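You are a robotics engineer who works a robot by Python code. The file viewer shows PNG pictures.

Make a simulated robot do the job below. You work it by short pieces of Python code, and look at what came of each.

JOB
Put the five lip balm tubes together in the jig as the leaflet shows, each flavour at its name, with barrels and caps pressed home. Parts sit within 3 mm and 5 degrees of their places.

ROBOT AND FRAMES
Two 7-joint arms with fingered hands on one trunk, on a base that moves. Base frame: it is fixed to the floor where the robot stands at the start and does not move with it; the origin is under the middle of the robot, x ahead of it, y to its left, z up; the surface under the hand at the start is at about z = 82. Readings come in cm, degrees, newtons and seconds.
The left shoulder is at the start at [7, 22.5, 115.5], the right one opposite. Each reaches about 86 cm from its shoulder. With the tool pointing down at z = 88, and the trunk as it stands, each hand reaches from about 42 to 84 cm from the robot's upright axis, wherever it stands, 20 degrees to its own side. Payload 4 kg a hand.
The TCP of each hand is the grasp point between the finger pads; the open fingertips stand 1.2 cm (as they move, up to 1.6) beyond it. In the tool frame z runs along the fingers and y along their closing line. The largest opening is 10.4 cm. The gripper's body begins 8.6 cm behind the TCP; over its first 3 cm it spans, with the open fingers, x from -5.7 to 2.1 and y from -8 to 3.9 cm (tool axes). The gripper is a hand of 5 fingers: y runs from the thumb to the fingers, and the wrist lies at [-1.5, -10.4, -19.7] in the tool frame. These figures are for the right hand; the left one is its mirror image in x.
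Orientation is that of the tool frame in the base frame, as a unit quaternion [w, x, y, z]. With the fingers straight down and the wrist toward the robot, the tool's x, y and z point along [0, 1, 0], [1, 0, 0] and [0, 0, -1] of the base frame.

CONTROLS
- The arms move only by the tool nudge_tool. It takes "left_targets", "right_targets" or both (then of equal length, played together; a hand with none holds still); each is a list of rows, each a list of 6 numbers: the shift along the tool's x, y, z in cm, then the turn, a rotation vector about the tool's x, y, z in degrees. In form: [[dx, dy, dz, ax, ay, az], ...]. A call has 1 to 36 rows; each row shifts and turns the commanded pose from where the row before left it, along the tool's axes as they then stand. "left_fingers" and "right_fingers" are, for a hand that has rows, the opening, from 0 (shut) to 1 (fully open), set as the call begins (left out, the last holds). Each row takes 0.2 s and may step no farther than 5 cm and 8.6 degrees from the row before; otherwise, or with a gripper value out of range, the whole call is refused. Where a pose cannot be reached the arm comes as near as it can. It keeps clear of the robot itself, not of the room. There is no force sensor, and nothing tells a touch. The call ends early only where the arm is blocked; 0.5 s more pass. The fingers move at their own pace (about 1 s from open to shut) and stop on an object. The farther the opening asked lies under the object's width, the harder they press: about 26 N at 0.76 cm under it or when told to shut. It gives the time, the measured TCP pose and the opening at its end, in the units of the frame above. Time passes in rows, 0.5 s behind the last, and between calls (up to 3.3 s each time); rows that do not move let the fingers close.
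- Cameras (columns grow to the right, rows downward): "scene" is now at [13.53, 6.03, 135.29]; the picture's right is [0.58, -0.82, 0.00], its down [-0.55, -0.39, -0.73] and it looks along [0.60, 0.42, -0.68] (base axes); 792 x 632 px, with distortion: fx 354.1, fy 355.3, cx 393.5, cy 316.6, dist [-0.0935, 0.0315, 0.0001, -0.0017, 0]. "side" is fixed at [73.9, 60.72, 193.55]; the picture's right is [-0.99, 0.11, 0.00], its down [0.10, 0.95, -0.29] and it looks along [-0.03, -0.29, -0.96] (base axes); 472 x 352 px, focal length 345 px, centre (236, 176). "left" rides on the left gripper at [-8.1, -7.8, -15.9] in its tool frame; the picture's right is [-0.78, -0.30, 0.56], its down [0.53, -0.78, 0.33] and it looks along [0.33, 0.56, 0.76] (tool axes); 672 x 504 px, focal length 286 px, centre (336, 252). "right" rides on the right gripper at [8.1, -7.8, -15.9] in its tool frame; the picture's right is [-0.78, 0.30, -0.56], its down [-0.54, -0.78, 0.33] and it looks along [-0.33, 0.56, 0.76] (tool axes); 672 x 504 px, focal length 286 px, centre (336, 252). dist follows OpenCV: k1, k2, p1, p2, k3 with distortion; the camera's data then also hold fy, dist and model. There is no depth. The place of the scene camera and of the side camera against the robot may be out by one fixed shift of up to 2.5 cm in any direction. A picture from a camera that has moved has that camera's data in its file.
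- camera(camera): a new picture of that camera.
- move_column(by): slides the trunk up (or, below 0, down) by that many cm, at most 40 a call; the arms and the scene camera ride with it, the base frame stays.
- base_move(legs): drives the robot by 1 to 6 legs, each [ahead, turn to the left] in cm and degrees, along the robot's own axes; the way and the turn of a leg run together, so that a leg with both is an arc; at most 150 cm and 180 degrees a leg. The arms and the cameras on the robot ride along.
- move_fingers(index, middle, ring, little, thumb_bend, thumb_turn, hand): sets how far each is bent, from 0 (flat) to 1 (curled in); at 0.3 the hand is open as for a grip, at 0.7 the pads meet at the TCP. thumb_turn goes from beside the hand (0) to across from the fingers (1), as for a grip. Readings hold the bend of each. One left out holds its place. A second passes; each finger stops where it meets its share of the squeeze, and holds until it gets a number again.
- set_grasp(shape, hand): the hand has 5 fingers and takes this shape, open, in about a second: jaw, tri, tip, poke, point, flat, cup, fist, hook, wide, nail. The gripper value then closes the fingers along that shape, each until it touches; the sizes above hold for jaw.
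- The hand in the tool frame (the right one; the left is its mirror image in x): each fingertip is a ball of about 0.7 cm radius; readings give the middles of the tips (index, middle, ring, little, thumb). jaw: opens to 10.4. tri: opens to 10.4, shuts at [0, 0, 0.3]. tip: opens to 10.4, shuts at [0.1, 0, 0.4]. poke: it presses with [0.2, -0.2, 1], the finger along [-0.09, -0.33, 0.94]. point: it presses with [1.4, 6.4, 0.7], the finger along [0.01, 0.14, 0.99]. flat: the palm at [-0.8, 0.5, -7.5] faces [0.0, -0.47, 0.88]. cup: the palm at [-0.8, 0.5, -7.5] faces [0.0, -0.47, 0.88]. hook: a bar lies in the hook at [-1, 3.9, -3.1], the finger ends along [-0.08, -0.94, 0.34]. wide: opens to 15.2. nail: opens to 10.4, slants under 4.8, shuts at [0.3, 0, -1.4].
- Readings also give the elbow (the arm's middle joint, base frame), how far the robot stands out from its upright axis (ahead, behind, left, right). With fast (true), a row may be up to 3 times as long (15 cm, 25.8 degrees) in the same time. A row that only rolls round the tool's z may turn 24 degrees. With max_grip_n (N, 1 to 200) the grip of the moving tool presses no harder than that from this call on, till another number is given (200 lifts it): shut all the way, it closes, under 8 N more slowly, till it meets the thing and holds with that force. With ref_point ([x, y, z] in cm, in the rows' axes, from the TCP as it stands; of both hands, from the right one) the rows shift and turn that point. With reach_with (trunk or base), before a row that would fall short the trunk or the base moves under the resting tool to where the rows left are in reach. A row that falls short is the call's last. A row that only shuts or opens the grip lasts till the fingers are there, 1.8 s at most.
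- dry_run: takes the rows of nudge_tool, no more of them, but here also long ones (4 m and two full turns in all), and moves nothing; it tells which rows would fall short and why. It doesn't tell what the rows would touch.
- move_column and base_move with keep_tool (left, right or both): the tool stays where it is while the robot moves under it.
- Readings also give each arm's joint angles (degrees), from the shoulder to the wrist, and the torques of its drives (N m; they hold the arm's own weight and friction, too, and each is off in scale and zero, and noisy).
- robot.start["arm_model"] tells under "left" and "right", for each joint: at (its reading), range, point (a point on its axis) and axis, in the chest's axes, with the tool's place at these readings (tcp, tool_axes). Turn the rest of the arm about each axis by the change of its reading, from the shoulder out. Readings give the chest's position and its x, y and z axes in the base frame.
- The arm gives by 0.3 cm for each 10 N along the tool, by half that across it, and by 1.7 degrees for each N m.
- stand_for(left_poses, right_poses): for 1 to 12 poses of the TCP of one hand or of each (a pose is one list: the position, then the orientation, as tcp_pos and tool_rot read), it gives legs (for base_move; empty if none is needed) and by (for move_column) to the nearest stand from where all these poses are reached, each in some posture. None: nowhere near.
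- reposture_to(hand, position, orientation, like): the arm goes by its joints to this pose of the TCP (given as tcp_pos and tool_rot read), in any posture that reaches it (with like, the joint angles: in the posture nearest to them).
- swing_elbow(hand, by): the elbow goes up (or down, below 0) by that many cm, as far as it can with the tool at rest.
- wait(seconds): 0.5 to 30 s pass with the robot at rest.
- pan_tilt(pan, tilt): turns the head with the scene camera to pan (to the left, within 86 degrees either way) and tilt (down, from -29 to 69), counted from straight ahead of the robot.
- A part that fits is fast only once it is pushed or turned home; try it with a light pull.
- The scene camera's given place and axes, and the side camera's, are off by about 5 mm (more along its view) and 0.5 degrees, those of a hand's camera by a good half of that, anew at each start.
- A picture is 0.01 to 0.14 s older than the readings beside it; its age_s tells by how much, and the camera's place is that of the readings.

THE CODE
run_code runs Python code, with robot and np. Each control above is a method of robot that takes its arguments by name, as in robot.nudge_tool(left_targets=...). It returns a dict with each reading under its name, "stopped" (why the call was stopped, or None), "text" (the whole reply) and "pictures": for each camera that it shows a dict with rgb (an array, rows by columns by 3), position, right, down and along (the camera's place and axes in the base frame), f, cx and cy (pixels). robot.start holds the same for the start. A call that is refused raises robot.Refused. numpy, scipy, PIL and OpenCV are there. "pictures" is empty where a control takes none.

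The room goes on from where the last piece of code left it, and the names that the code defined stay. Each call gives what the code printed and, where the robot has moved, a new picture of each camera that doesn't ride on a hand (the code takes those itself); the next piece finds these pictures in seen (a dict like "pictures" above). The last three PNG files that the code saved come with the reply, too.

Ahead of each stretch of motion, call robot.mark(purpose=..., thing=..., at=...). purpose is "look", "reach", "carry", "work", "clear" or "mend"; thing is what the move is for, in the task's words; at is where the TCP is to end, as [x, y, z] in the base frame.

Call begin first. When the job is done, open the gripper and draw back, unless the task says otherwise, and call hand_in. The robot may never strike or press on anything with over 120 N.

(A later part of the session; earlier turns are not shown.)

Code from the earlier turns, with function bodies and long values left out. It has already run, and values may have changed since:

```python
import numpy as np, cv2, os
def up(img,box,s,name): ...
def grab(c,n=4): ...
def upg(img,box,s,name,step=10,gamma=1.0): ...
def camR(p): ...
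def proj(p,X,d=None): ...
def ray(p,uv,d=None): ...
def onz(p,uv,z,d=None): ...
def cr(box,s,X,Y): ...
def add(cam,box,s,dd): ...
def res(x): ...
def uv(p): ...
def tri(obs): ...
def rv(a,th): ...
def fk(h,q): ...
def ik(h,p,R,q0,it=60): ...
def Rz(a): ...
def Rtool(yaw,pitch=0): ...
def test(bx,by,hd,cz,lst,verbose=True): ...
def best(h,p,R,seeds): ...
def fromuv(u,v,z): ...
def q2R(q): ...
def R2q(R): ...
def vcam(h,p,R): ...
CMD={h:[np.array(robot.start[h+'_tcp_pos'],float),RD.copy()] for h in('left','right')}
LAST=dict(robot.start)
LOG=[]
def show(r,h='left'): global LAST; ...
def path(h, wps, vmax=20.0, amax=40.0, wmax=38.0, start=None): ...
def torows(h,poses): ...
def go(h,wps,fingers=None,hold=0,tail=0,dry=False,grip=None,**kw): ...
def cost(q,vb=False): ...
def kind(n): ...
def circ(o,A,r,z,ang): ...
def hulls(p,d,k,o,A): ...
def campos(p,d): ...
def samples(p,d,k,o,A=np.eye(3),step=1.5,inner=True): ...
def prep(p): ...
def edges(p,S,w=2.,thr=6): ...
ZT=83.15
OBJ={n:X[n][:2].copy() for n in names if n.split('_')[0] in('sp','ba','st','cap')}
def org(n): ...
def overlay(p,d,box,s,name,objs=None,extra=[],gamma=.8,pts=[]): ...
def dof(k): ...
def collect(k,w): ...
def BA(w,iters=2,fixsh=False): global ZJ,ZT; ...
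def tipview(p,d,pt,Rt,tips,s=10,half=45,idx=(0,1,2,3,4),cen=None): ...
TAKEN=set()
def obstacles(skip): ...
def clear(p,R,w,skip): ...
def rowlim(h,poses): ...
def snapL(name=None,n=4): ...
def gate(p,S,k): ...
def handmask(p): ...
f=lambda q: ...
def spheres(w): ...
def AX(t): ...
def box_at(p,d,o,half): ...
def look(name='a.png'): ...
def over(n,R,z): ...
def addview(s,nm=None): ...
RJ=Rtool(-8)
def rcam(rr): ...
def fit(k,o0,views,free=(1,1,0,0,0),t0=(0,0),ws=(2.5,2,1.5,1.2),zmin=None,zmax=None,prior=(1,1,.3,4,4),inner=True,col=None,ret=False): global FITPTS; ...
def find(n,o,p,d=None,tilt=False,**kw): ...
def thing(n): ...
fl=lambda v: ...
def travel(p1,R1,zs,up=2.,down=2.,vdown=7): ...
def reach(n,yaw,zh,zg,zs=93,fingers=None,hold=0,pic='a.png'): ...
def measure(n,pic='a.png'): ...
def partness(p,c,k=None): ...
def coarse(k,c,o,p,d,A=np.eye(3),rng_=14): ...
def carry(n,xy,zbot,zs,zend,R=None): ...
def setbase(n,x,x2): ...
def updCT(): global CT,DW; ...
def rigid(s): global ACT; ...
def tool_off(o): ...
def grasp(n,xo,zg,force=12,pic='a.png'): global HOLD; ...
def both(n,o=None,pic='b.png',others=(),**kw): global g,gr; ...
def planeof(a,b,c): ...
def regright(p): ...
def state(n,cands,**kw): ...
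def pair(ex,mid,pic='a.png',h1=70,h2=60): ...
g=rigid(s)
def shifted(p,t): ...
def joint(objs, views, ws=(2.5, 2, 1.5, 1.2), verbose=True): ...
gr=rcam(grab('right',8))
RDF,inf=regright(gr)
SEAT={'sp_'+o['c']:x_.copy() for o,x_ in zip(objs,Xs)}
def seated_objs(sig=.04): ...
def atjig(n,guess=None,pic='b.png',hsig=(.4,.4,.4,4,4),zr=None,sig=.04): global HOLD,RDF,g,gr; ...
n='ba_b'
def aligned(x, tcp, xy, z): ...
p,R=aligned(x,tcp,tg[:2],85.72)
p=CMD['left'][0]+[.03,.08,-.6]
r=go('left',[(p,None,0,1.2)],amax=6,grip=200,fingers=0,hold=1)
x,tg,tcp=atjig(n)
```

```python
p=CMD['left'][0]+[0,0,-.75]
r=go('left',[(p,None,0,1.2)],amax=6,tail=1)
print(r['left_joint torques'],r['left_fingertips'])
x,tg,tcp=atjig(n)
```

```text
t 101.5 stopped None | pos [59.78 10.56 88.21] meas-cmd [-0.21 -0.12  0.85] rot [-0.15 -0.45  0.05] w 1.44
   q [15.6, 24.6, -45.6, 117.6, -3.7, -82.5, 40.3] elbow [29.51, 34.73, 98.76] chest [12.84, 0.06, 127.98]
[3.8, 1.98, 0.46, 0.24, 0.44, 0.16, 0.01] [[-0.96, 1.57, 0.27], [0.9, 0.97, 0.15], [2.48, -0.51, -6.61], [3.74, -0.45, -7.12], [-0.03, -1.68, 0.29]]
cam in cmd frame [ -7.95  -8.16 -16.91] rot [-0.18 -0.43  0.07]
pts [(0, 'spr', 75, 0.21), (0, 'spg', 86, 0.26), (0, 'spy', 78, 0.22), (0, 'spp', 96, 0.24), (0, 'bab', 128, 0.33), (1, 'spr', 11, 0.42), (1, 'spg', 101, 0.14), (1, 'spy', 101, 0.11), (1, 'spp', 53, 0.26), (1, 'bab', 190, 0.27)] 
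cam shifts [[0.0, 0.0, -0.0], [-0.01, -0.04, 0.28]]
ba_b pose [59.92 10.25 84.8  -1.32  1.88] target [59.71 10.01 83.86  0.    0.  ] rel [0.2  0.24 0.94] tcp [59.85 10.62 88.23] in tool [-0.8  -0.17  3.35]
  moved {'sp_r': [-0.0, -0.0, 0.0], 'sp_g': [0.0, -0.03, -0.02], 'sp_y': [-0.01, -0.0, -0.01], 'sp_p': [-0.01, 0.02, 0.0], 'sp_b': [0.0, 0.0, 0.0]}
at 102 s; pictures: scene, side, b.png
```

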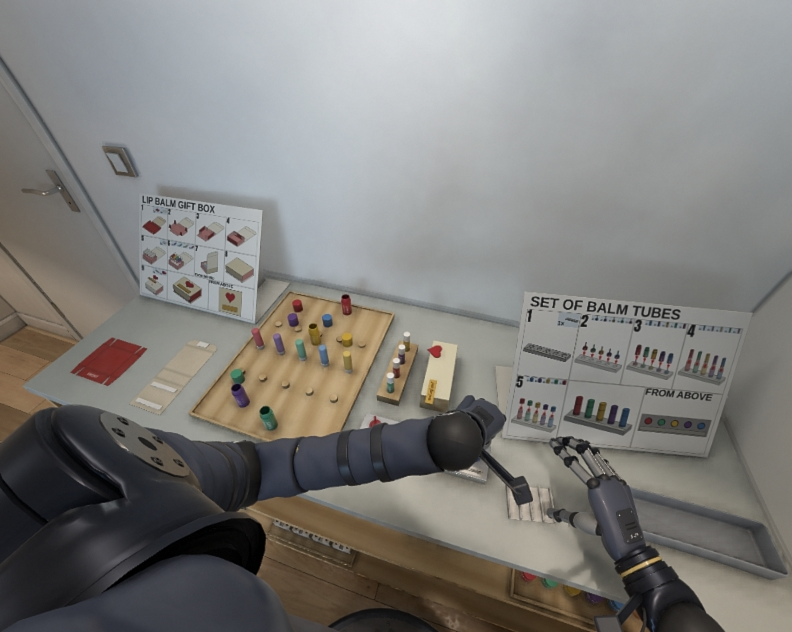

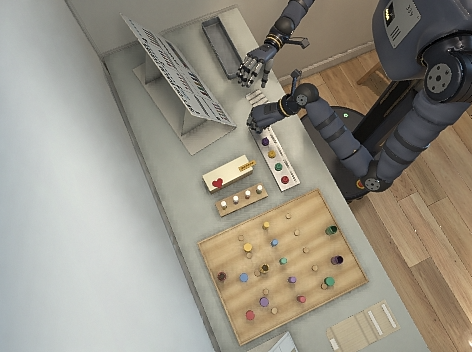

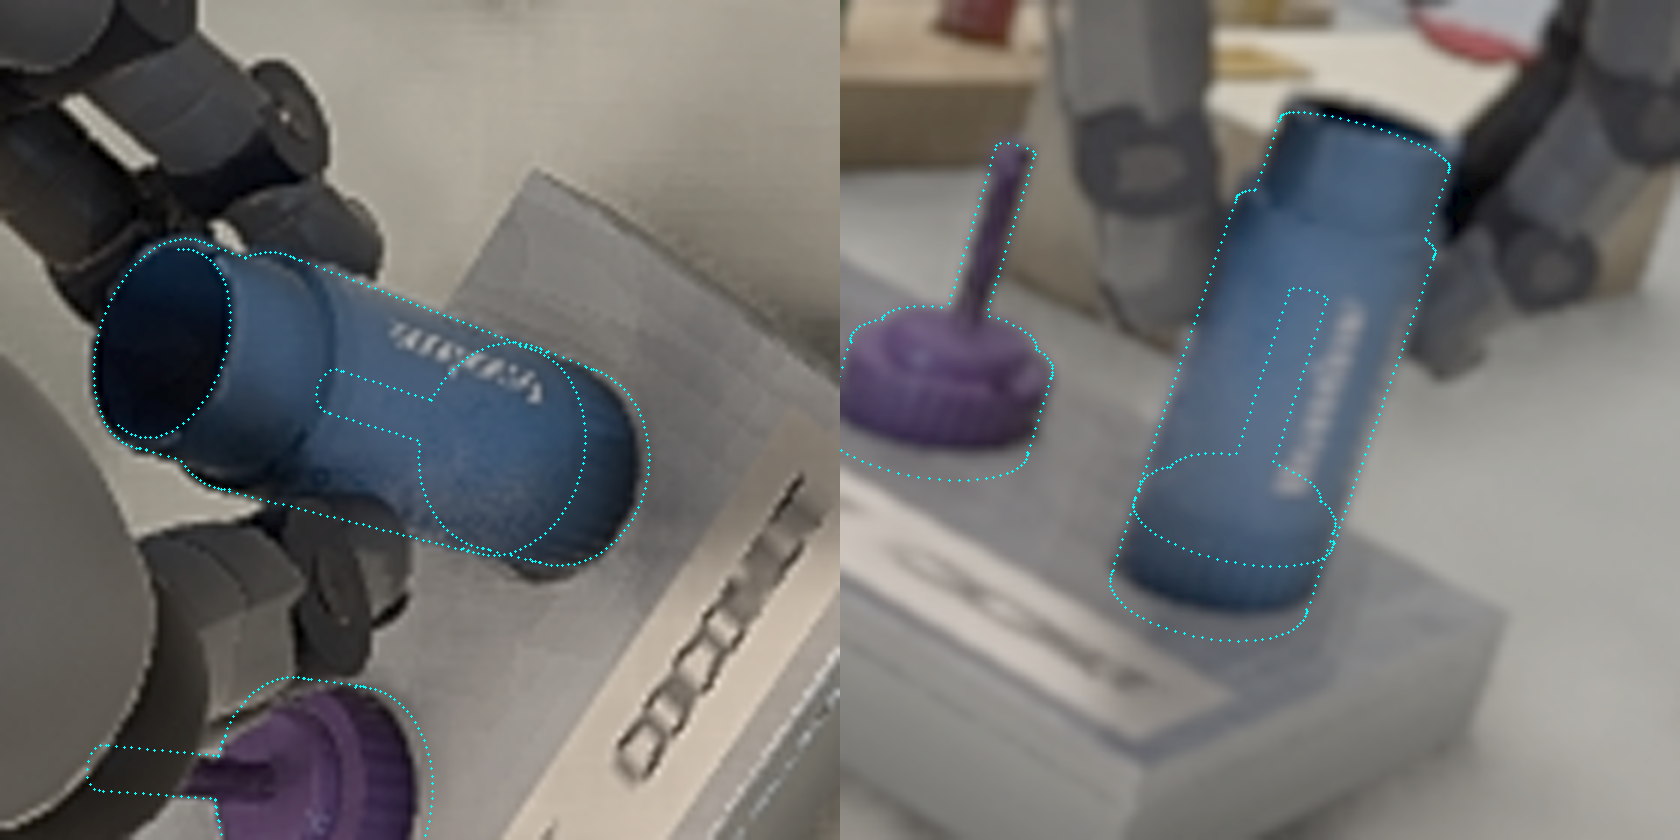

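```python
def imshift(a,b,box):
    x0,y0,x1,y1=box;A=cv2.cvtColor(a['rgb'],cv2.COLOR_RGB2GRAY).astype(np.float32);B=cv2.cvtColor(b['rgb'],cv2.COLOR_RGB2GRAY).astype(np.float32)
    hp=lambda G:cv2.GaussianBlur(G,(0,0),.7)-cv2.GaussianBlur(G,(0,0),4)
    W=np.float32([[1,0,x0],[0,1,y0]]);cc,W=cv2.findTransformECC(hp(A)[y0:y1,x0:x1].copy(),hp(B),W,cv2.MOTION_TRANSLATION,(3,60,1e-5),None,1);return W[:,2]-[x0,y0],round(cc,2)
grA=gr
p=CMD['left'][0]+[0,0,-.3]
r=go('left',[(p,None,0,1.)],amax=6,tail=1)
print(r['left_joint torques'],r['left_fingertips'])
x,tg,tcp=atjig(n,np.r_[59.78,10.0,85.15,-1,1])
print(imshift(grA,gr,(208,252,226,290)),imshift(grA,gr,(210,230,236,246)))
```

```text
t 102.4 stopped None | pos [59.84 10.53 88.39] meas-cmd [-0.15 -0.15  1.33] rot [-0.24 -0.69  0.03] w 1.49
   q [15.5, 24.7, -45.6, 117.5, -3.7, -82.1, 40.3] elbow [29.83, 34.89, 98.94] chest [12.81, -0.01, 128.02]
[3.46, 2.82, 0.36, -0.82, 0.45, -0.04, -0.05] [[-0.96, 1.57, 0.27], [0.9, 0.97, 0.15], [2.48, -0.51, -6.61], [3.74, -0.45, -7.12], [0.13, -1.58, 0.34]]
cam in cmd frame [ -8.05  -8.06 -16.98] rot [-0.17 -0.71 -0.06]
pts [(0, 'spr', 78, 0.21), (0, 'spg', 85, 0.21), (0, 'spy', 77, 0.23), (0, 'spp', 96, 0.28), (0, 'bab', 142, 0.18), (1, 'spr', 10, 0.36), (1, 'spg', 100, 0.12), (1, 'spy', 102, 0.11), (1, 'spp', 59, 0.14), (1, 'bab', 196, 0.27)] 
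cam shifts [[0.0, 0.0, -0.0], [-0.14, -0.14, 0.58]]
ba_b pose [59.72  9.97 85.17 -0.81  1.34] target [59.71 10.01 83.86  0.    0.  ] rel [ 0.   -0.03  1.31] tcp [59.82 10.44 88.29] in tool [-0.87 -0.31  3.02]
  moved {'sp_r': [-0.0, 0.0, 0.0], 'sp_g': [-0.0, -0.01, -0.01], 'sp_y': [0.01, 0.0, -0.01], 'sp_p': [-0.01, 0.0, 0.0], 'sp_b': [0.0, 0.0, 0.0]}
(array([0.11, 0.19]), 0.99) (array([0.32, 0.31]), 1.0)
at 102 s; pictures: scene, side, b.png
```

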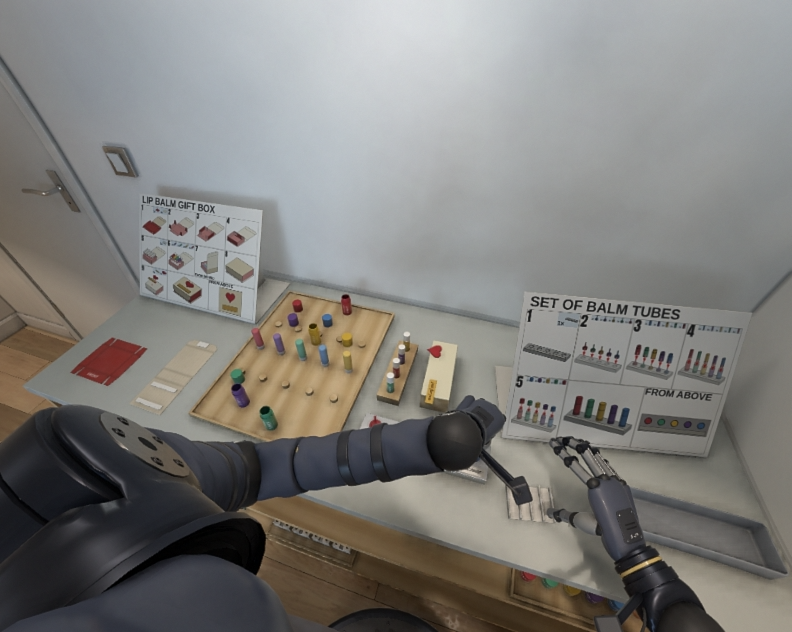

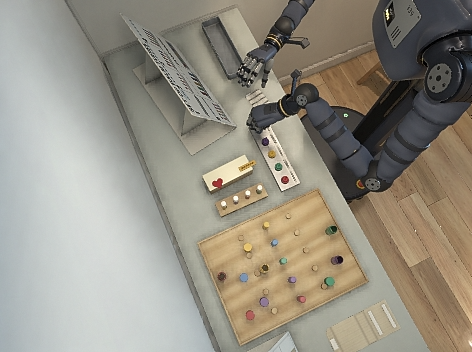

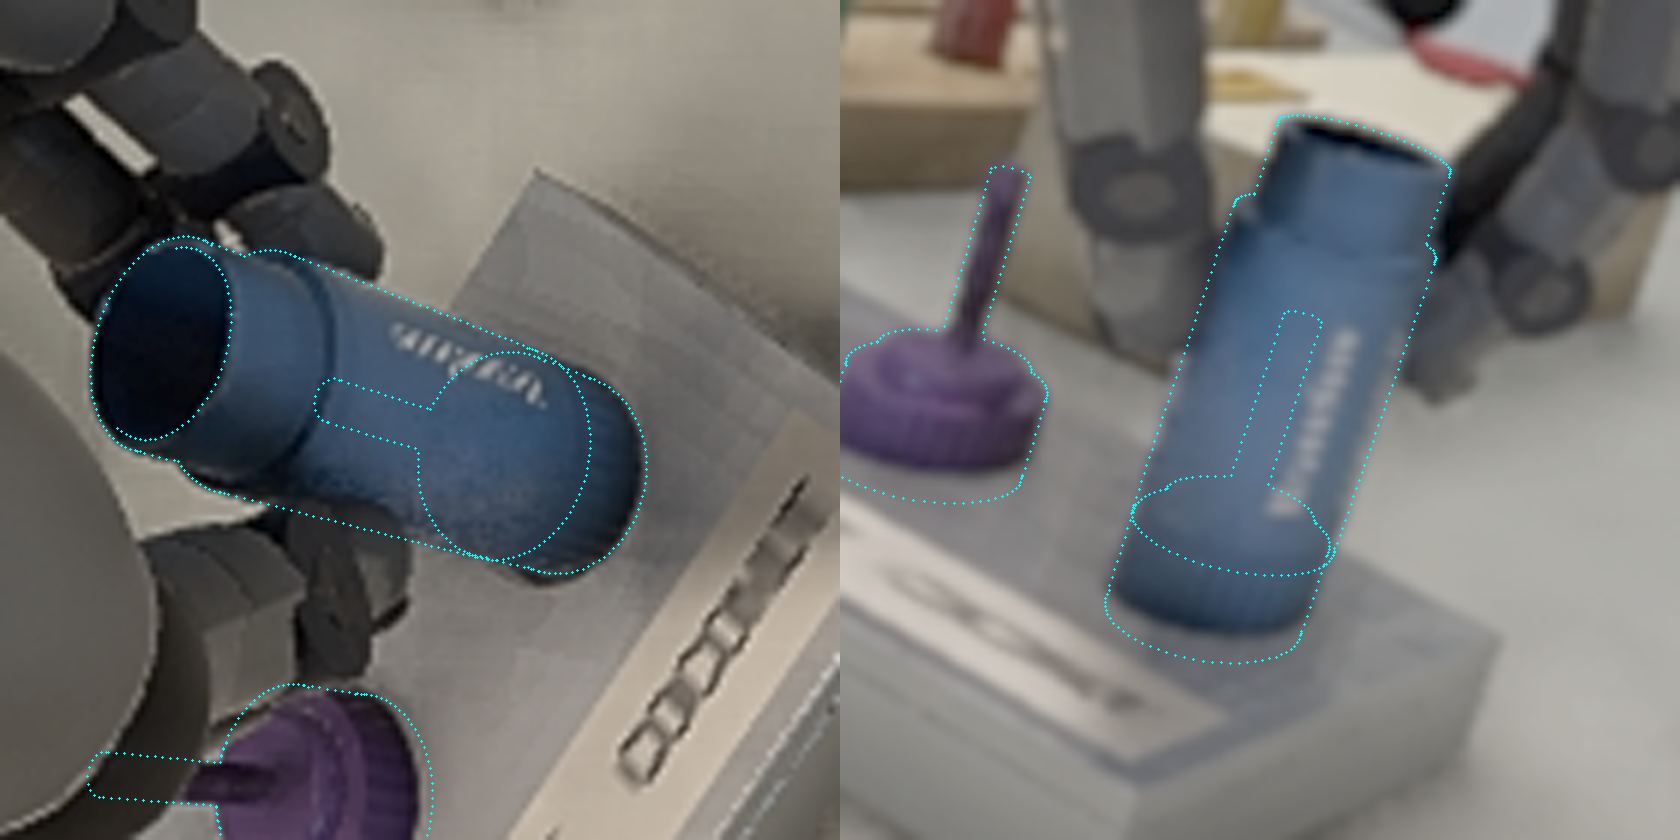

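```python
def release(n,unload,opening=.37,guess=None,zr=None):
    p=CMD['left'][0]+[0,0,unload];robot.mark(purpose='clear',thing=thing(n),at=fl(p+[0,0,5]))
    if unload>0:r=go('left',[(p,None,0,4)],amax=20)
    r=go('left',[],fingers=opening,hold=1)
    x,tg,tcp=atjig(n,guess,hsig=(.15,.15,.2,2,2),zr=zr);return x
x=release(n,1.15,guess=np.r_[x[:3],0,0]);SEAT[n]=np.r_[x[:3],0,0]
assert np.hypot(*x[3:])<3
n='ba_p';print(clear(np.r_[OBJ[n],ZT+3.2],RJ,3.8,TAKEN|{n}))
xo,sc_,s=reach(n,-8,90.4,ZT+3.2,zs=94)
```

```text
t 103.4 stopped None | pos [59.74 10.42 88.41] meas-cmd [-0.25 -0.26  0.2 ] rot [ 0.04 -0.13 -0.08] w 1.45
   q [15.7, 24.5, -45.5, 118.0, -3.4, -83.3, 40.0] elbow [29.74, 35.04, 98.75] chest [12.99, 0.04, 127.91]
t 104.9 stopped None | pos [59.99 10.62 88.29] meas-cmd [-0.   -0.06  0.08] rot [ 0.13 -0.06 -0.07] w 3.89
   q [15.7, 24.5, -45.5, 117.9, -3.4, -83.1, 40.0] elbow [29.75, 34.98, 98.79] chest [13.02, 0.05, 127.92]
cam in cmd frame [ -8.16  -7.98 -16.12] rot [0.01 0.03 0.1 ]
pts [(0, 'spr', 79, 0.19), (0, 'spg', 83, 0.19), (0, 'spy', 83, 0.21), (0, 'spp', 57, 0.27), (0, 'bab', 143, 0.25), (1, 'spr', 12, 0.27), (1, 'spg', 99, 0.14), (1, 'spy', 101, 0.14), (1, 'spp', 17, 0.09), (1, 'bab', 209, 0.21)] 
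cam shifts [[0.0, 0.0, -0.0], [-0.07, -0.07, 0.04]]
ba_b pose [59.77 10.06 85.16 -0.45  0.73] target [59.71 10.01 83.86  0.    0.  ] rel [0.06 0.06 1.29] tcp [59.85 10.53 88.32] in tool [-0.88 -0.25  3.07]
  moved {'sp_r': [-0.01, -0.0, 0.0], 'sp_g': [0.0, -0.01, 0.0], 'sp_y': [0.01, 0.01, -0.0], 'sp_p': [-0.02, -0.01, -0.01], 'sp_b': [0.0, 0.0, 0.0]}
(np.float64(3.460075192045239), 'cap_g')
t 109.3 stopped None | pos [41.31 56.82 90.54] meas-cmd [-0.19  0.04  0.14] rot [-0.01 -0.16 -0.19] w 3.89
   q [-45.6, 40.7, 51.1, 103.7, 79.4, -61.5, -38.2] elbow [3.98, 44.94, 110.56] chest [13.01, 0.06, 127.95]
cam in cmd frame [ -8.1   -8.06 -16.13] rot [ 0.01 -0.04 -0.14]
ba_p found [41.58 56.69 83.09] shift [ 0.11 -0.04] [(211, 0.19)] 0.79 tool [-0.04  0.15  7.41]
at 109 s; pictures: scene, side, b.png, a.png
```

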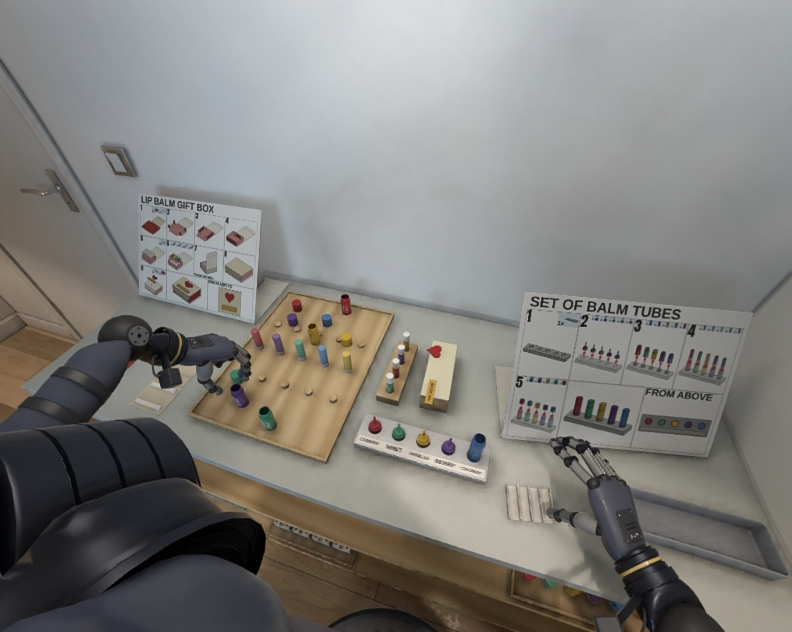

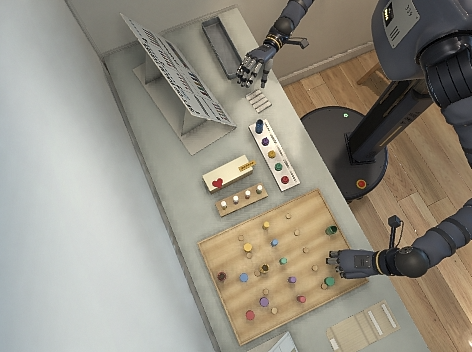

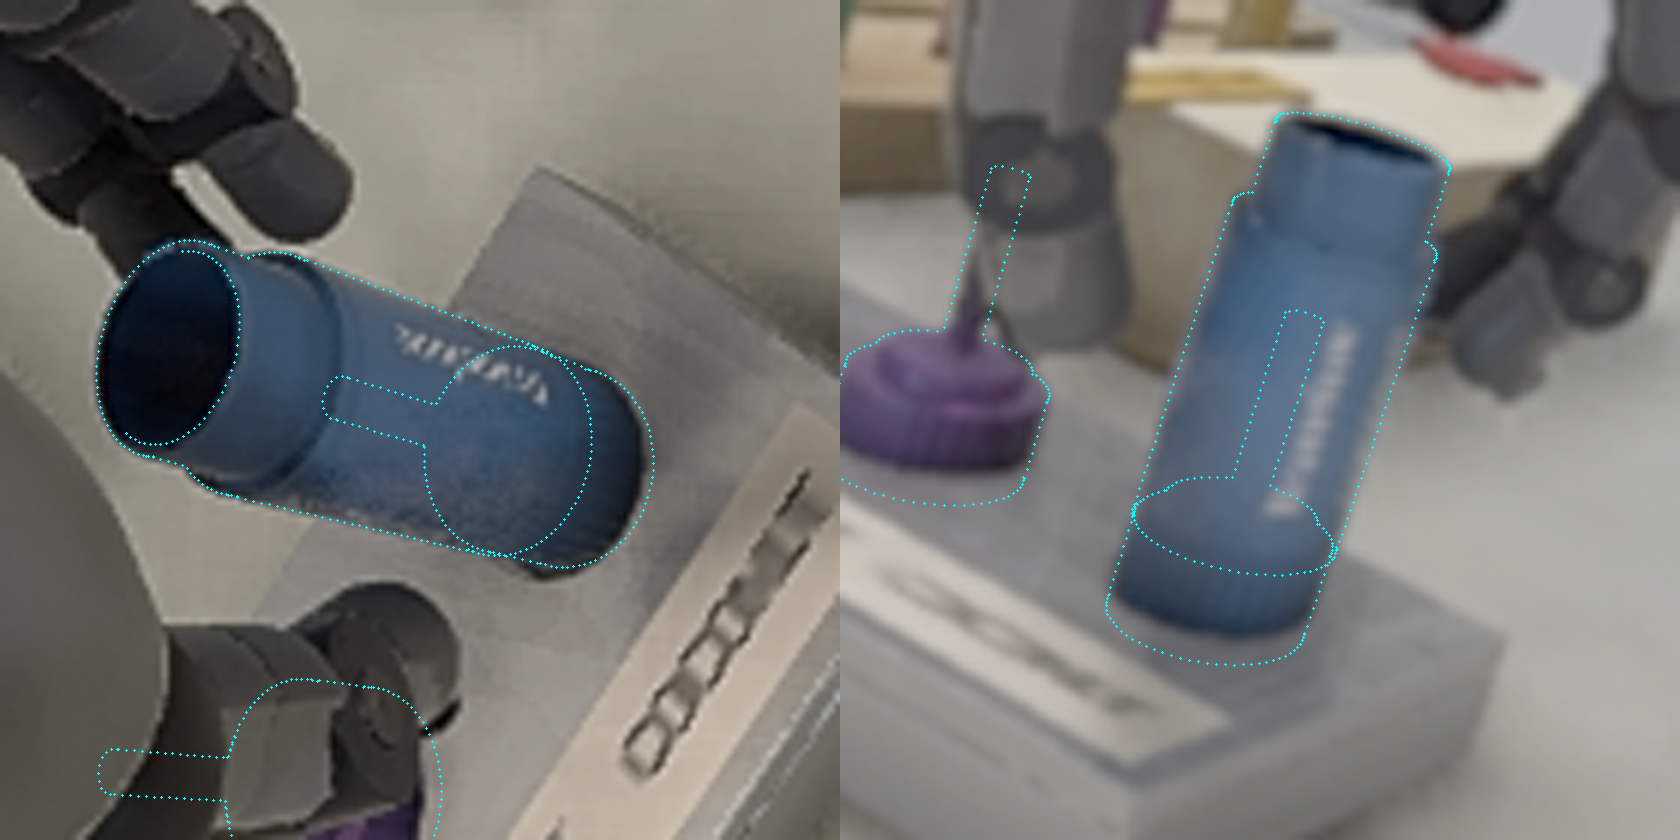

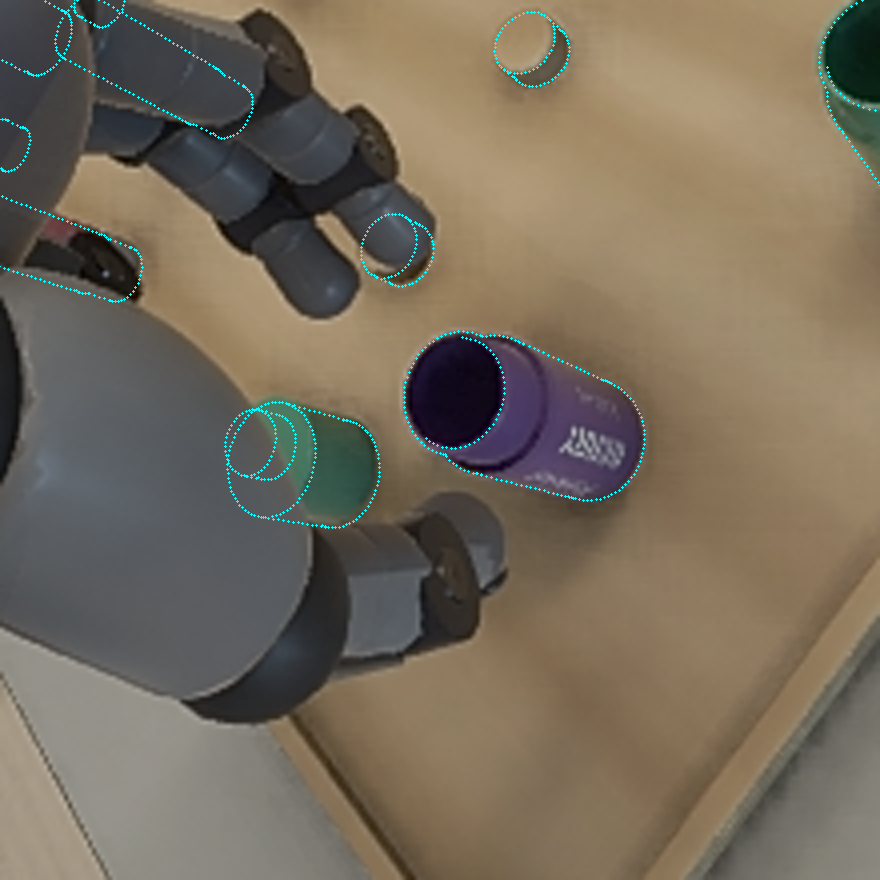

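```python
GOFF=np.array([.03,-.03,0])
xt,sc_,w=grasp(n,xo,ZT+3.15,force=9)
assert sc_>.3 and 1.4<w<2.5 and np.hypot(*xt[3:])<4
carry(n,SEAT['sp_p'][:2],86.5,95,85.15)
print(LAST['left_fingertips'],LAST['left_joint torques'])
x,tg,tcp=atjig(n)
```

```text
t 111.0 stopped None | pos [41.63 56.72 86.36] meas-cmd [-0.05  0.03  0.12] rot [-0.01 -0.16 -0.19] w 3.89
   q [-42.3, 39.5, 45.2, 98.8, 78.0, -57.5, -42.1] elbow [4.71, 44.58, 108.94] chest [13.02, 0.07, 127.95]
t 112.3 stopped None | pos [41.64 56.73 86.36] meas-cmd [-0.04  0.04  0.12] rot [-0.01 -0.16 -0.19] w 1.97
   q [-42.3, 39.5, 45.2, 98.8, 78.0, -57.5, -42.1] elbow [4.71, 44.58, 108.94] chest [13.02, 0.07, 127.94]
cam in cmd frame [ -7.91  -7.97 -16.03] rot [-0.02 -0.05 -0.05]
ba_p held [-0.14 -0.1   3.19] tilt [0.23 0.6 ] [(218, 0.14)] 0.59 tips [[-0.89, 1.68, 0.35], [0.83, 1.55, 0.35], [0.08, -1.95, 0.28]]
t 116.6 stopped None | pos [57.96 14.78 89.5 ] meas-cmd [-0.25 -0.1  -0.19] rot [-0.01 -0.16 -0.19] w 1.75
   q [7.3, 27.2, -29.5, 123.5, 9.9, -81.7, 31.4] elbow [25.88, 36.47, 98.68] chest [13.02, 0.22, 128.09]
[[-0.86, 1.63, 0.36], [0.89, 1.41, 0.43], [2.52, -0.53, -6.52], [3.67, -0.43, -6.98], [-0.04, -1.95, 0.3]] [8.0, 3.15, 3.35, 5.22, -0.3, 0.74, -0.02]
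cam in cmd frame [ -8.02  -8.22 -15.88] rot [-0.06 -0.06 -0.02]
pts [(0, 'spr', 79, 0.22), (0, 'spg', 83, 0.24), (0, 'spy', 84, 0.22), (0, 'spp', 33, 0.17), (0, 'bab', 132, 0.25), (0, 'bap', 128, 0.33), (1, 'spr', 92, 0.14), (1, 'spg', 86, 0.13), (1, 'spy', 25, 0.12), (1, 'bab', 157, 0.27), (1, 'bap', 128, 0.24)] 
cam shifts [[0.0, 0.0, 0.0], [-0.06, -0.1, -0.1]]
ba_p pose [57.86 14.73 86.21  0.03  1.15] target [58.08 14.76 83.85  0.    0.  ] rel [-0.22 -0.02  2.36] tcp [57.98 14.81 89.54] in tool [-0.08 -0.11  3.33]
  moved {'sp_r': [-0.0, -0.01, 0.01], 'sp_g': [0.0, -0.01, -0.0], 'sp_y': [-0.0, -0.0, -0.0], 'sp_p': [-0.01, -0.0, -0.01], 'ba_b': [0.02, 0.01, 0.0]}
at 117 s; pictures: scene, side, a.png, b.png
```

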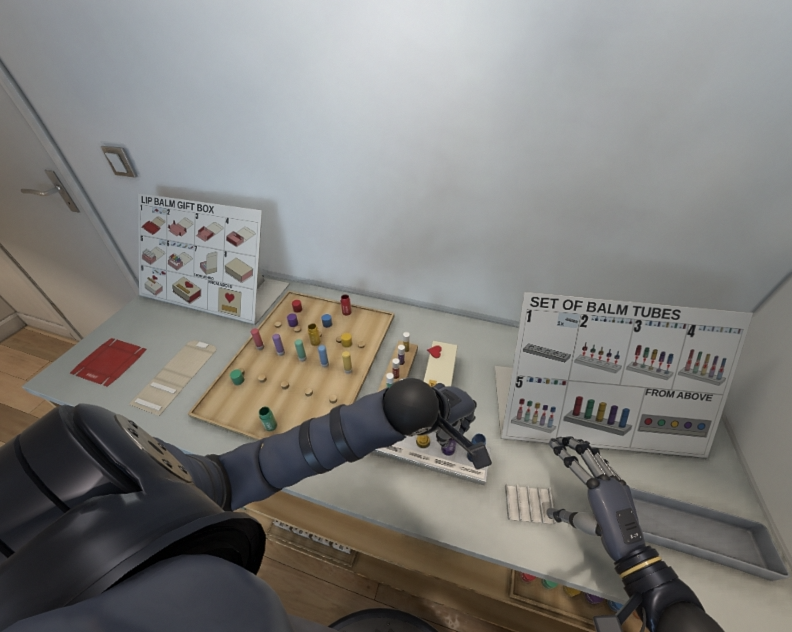

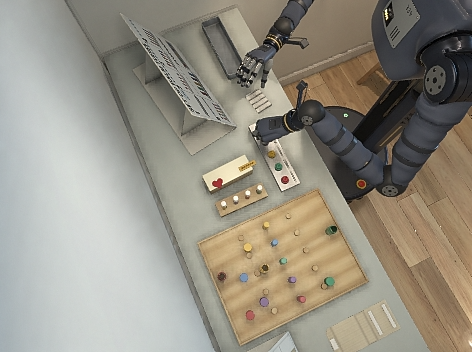

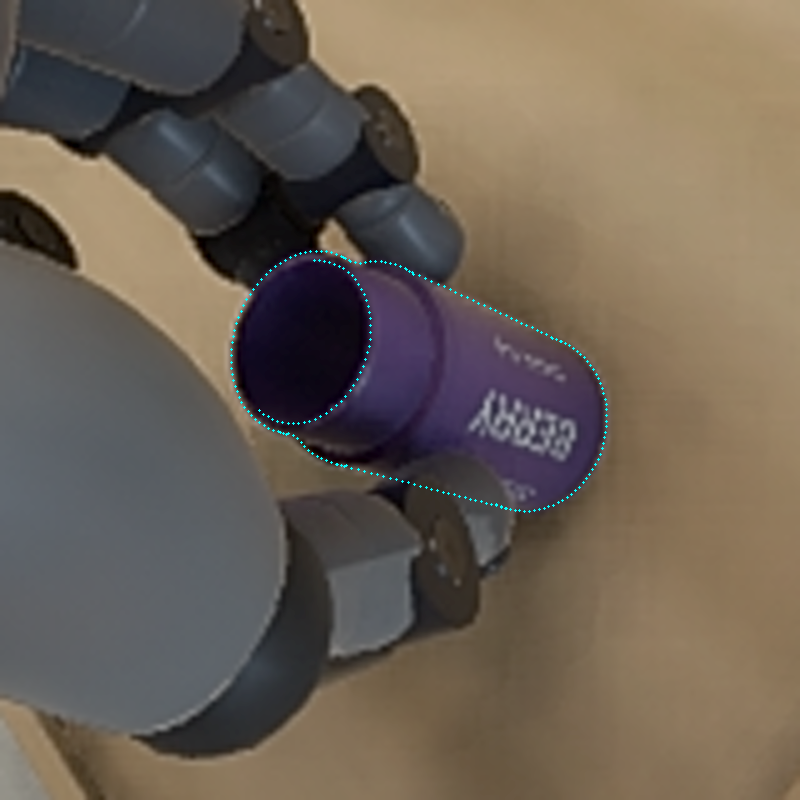

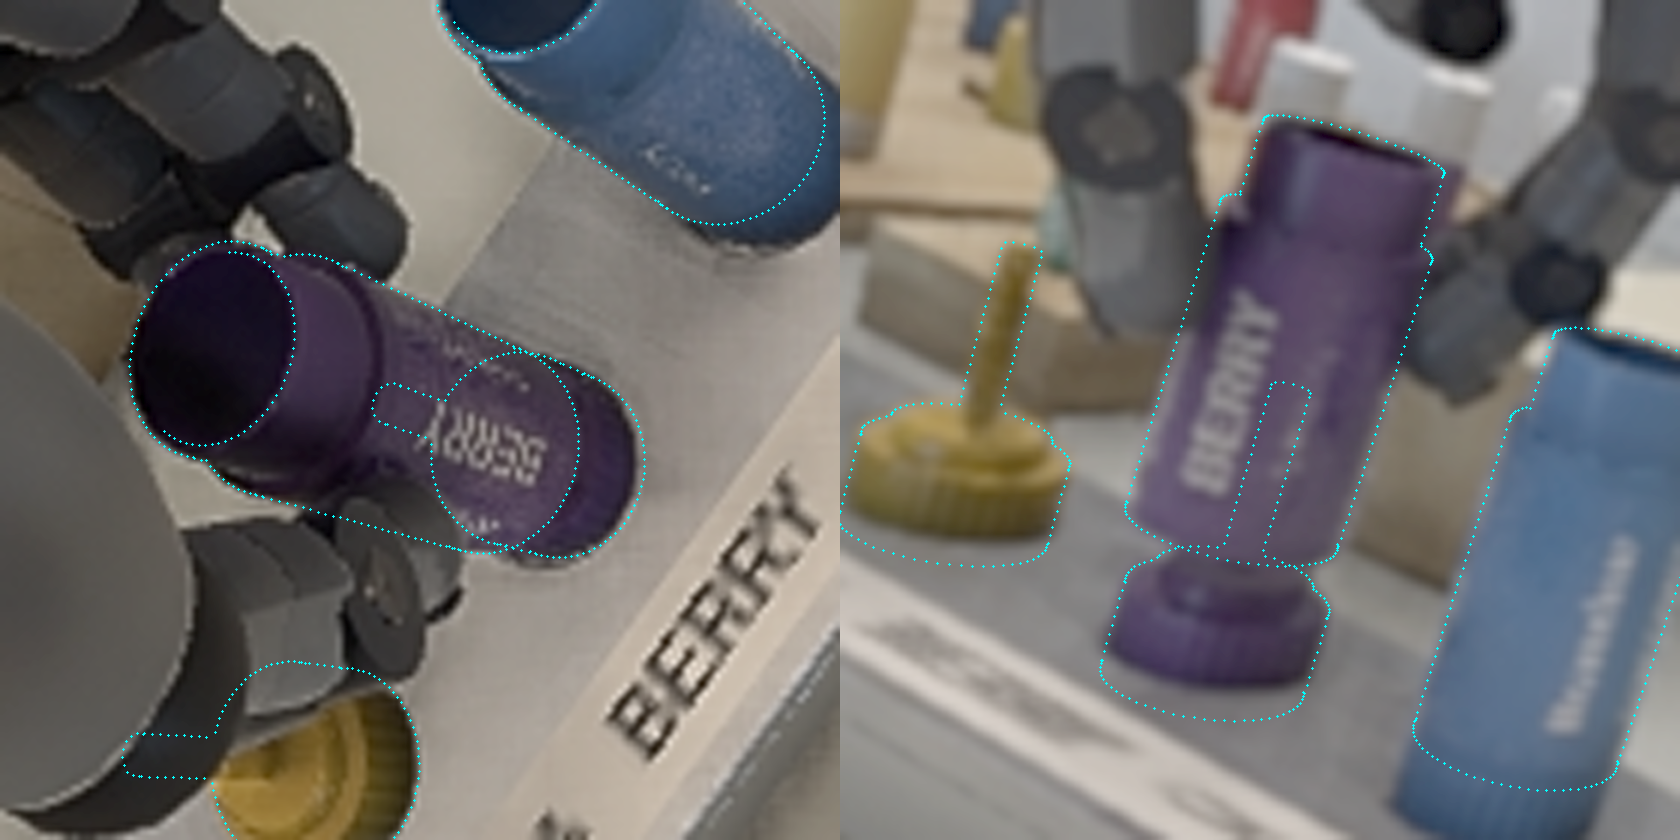

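```python
def press(n,x,tg,tcp,seat,over_=.95,zstart=None,v=1.6):
    p1,R=aligned(x,tcp,tg[:2],zstart if zstart is not None else x[2]-.05);p2,_=aligned(x,tcp,tg[:2],seat-over_)
    robot.mark(purpose='work',thing=thing(n),at=fl(p2+[0,0,over_]))
    r=go('left',[(p1,R,.05,2.),(p2,R,0,v)],amax=8,wmax=15,vmax=3,grip=200,fingers=0,tail=1);print('torques',r['left_joint torques'],r['left_fingertips'])
    return atjig(n,np.r_[tg[:2],seat,0,0],hsig=(.2,.2,.3,3,3))
x,tg,tcp=press(n,x,tg,tcp,tg[2]+1.3)
```

```text
t 118.6 stopped None | pos [58.36 15.01 88.49] meas-cmd [-0.   0.1  0.8] rot [-0.24 -0.45 -0.12] w 1.48
   q [6.1, 27.3, -29.7, 122.0, 8.4, -77.8, 31.5] elbow [24.98, 36.56, 98.29] chest [12.82, 0.05, 128.06]
torques [4.16, 2.83, 0.89, 1.46, 0.01, 0.0, -0.05] [[-0.93, 1.52, 0.29], [0.72, 1.45, 0.39], [2.5, -0.41, -6.71], [3.74, -0.46, -7.08], [-0.1, -1.68, 0.3]]
cam in cmd frame [ -7.93  -8.   -16.77] rot [-0.21 -0.43 -0.03]
pts [(0, 'spr', 79, 0.23), (0, 'spg', 82, 0.19), (0, 'spy', 75, 0.18), (0, 'bab', 124, 0.37), (0, 'bap', 121, 0.21), (1, 'spr', 96, 0.14), (1, 'spg', 97, 0.15), (1, 'spy', 27, 0.18), (1, 'bab', 166, 0.3), (1, 'bap', 126, 0.2)] 
cam shifts [[0.0, 0.0, -0.0], [-0.01, -0.07, 0.29]]
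ba_p pose [58.14 14.7  85.38  0.76  2.58] target [58.09 14.76 83.86  0.    0.  ] rel [ 0.05 -0.06  1.51] tcp [58.37 14.87 88.49] in tool [-0.2  -0.29  3.1 ]
  moved {'sp_r': [-0.0, -0.01, 0.01], 'sp_g': [0.0, -0.0, 0.0], 'sp_y': [-0.01, -0.01, -0.01], 'sp_p': [0.0, 0.0, 0.0], 'ba_b': [0.0, 0.02, -0.0]}
at 119 s; pictures: scene, side, b.png
```

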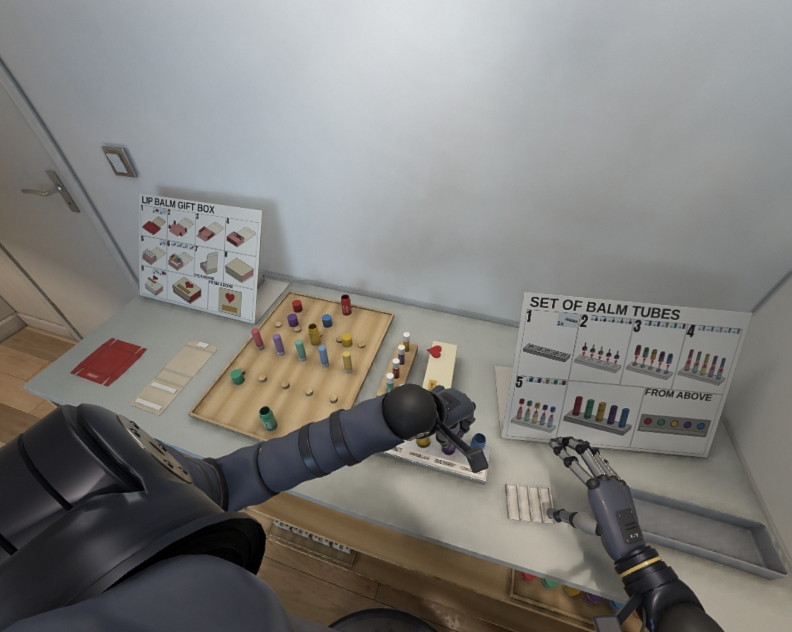

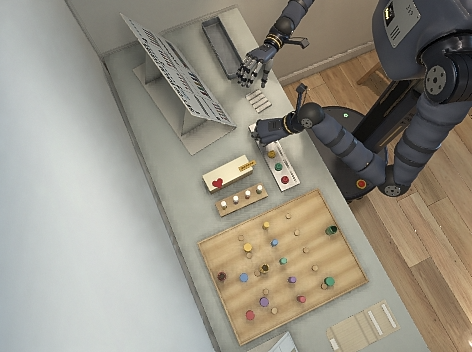

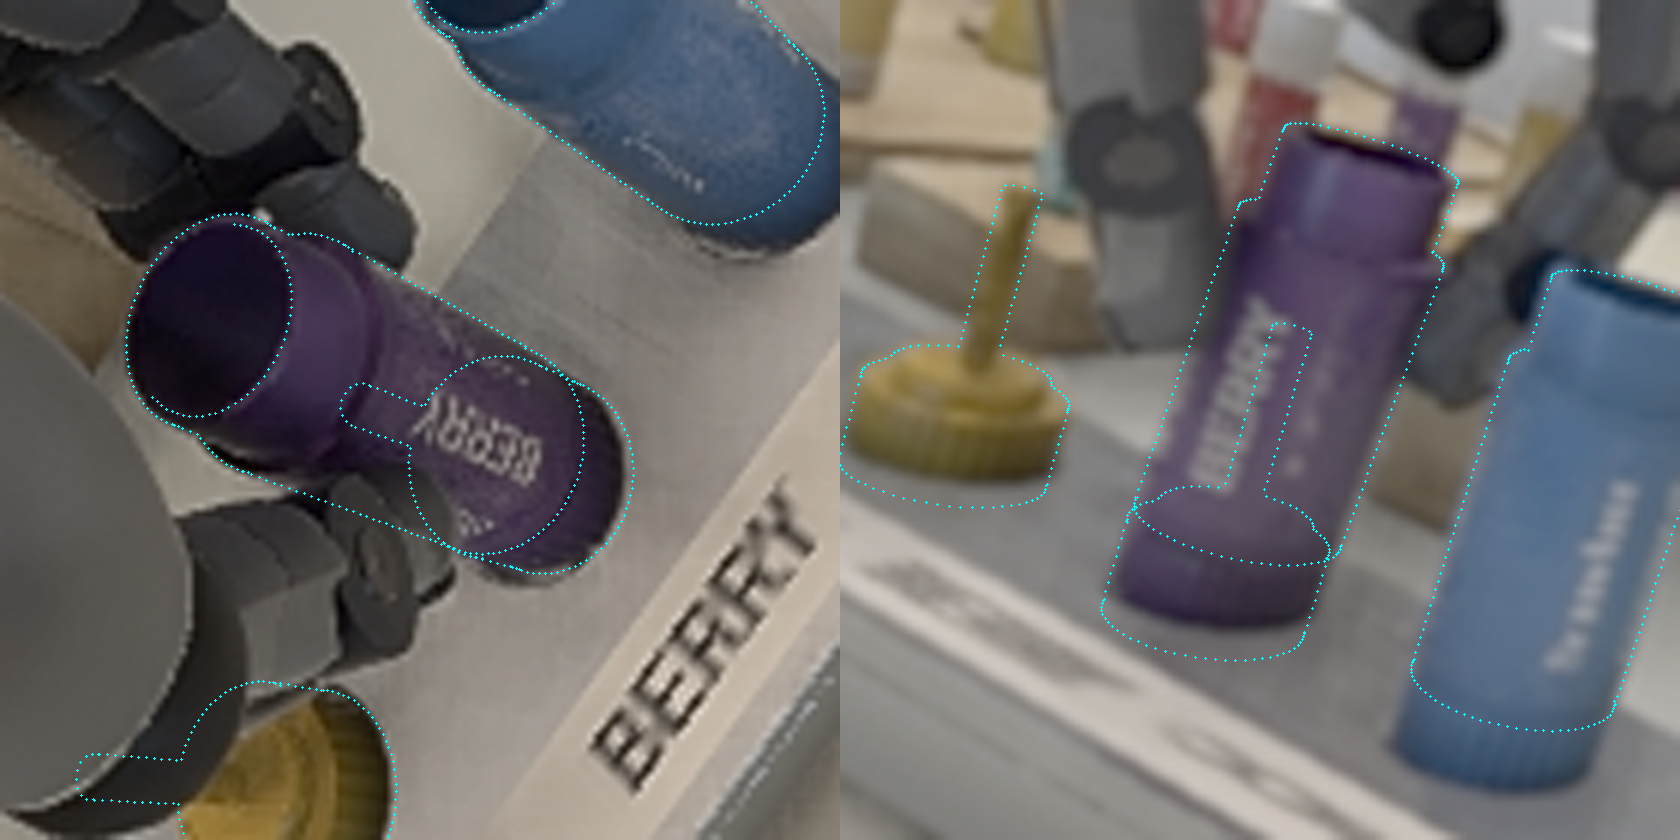

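```python
def more(n,x,dz,seat,lever=3.):
    ax=AX(x[3:])[:,2];p=CMD['left'][0]+np.r_[-ax[:2]*lever*.8,-dz]
    r=go('left',[(p,None,0,1.2)],amax=6,tail=1);print('torques',r['left_joint torques'],r['left_fingertips'])
    return atjig(n,np.r_[x[:2],seat,0,0],hsig=(.2,.2,.3,3,3))
grA=gr
x,tg,tcp=more(n,x,.55,tg[2]+1.3)
q=proj(gr,x[:3]+[0,0,2.2],RDF)[0].astype(int);print(imshift(grA,gr,(q[0]-9,q[1]-14,q[0]+7,q[1]+14)))
```

```text
t 119.7 stopped None | pos [58.33 14.81 88.45] meas-cmd [ 0.08 -0.13  1.31] rot [-0.19 -0.86 -0.12] w 1.49
   q [5.6, 27.4, -29.7, 121.8, 8.0, -76.9, 31.6] elbow [24.75, 36.82, 98.67] chest [12.8, 0.04, 128.07]
torques [0.93, 3.56, -0.49, 0.3, 0.52, -0.61, -0.05] [[-0.93, 1.52, 0.29], [0.72, 1.45, 0.39], [2.5, -0.41, -6.71], [3.74, -0.46, -7.08], [-0.11, -1.64, 0.19]]
cam in cmd frame [ -7.98  -7.99 -17.06] rot [-0.42 -0.82 -0.07]
pts [(0, 'spr', 79, 0.28), (0, 'spg', 82, 0.26), (0, 'spy', 73, 0.24), (0, 'bab', 122, 0.32), (0, 'bap', 118, 0.27), (1, 'spr', 99, 0.13), (1, 'spg', 99, 0.14), (1, 'spy', 24, 0.19), (1, 'bab', 169, 0.28), (1, 'bap', 131, 0.2)] 
cam shifts [[0.0, 0.0, -0.0], [0.0, -0.0, 0.47]]
ba_p pose [58.18 14.72 85.19  0.33  1.98] target [58.09 14.76 83.86  0.    0.  ] rel [ 0.09 -0.04  1.33] tcp [58.34 14.9  88.31] in tool [-0.19 -0.25  3.11]
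  moved {'sp_r': [-0.01, -0.03, -0.0], 'sp_g': [-0.0, -0.01, -0.0], 'sp_y': [-0.02, -0.01, -0.01], 'sp_p': [0.0, 0.0, 0.0], 'ba_b': [0.02, 0.04, 0.0]}
(array([-0.42,  1.6 ]), 0.97)
at 120 s; pictures: scene, side, b.png
```

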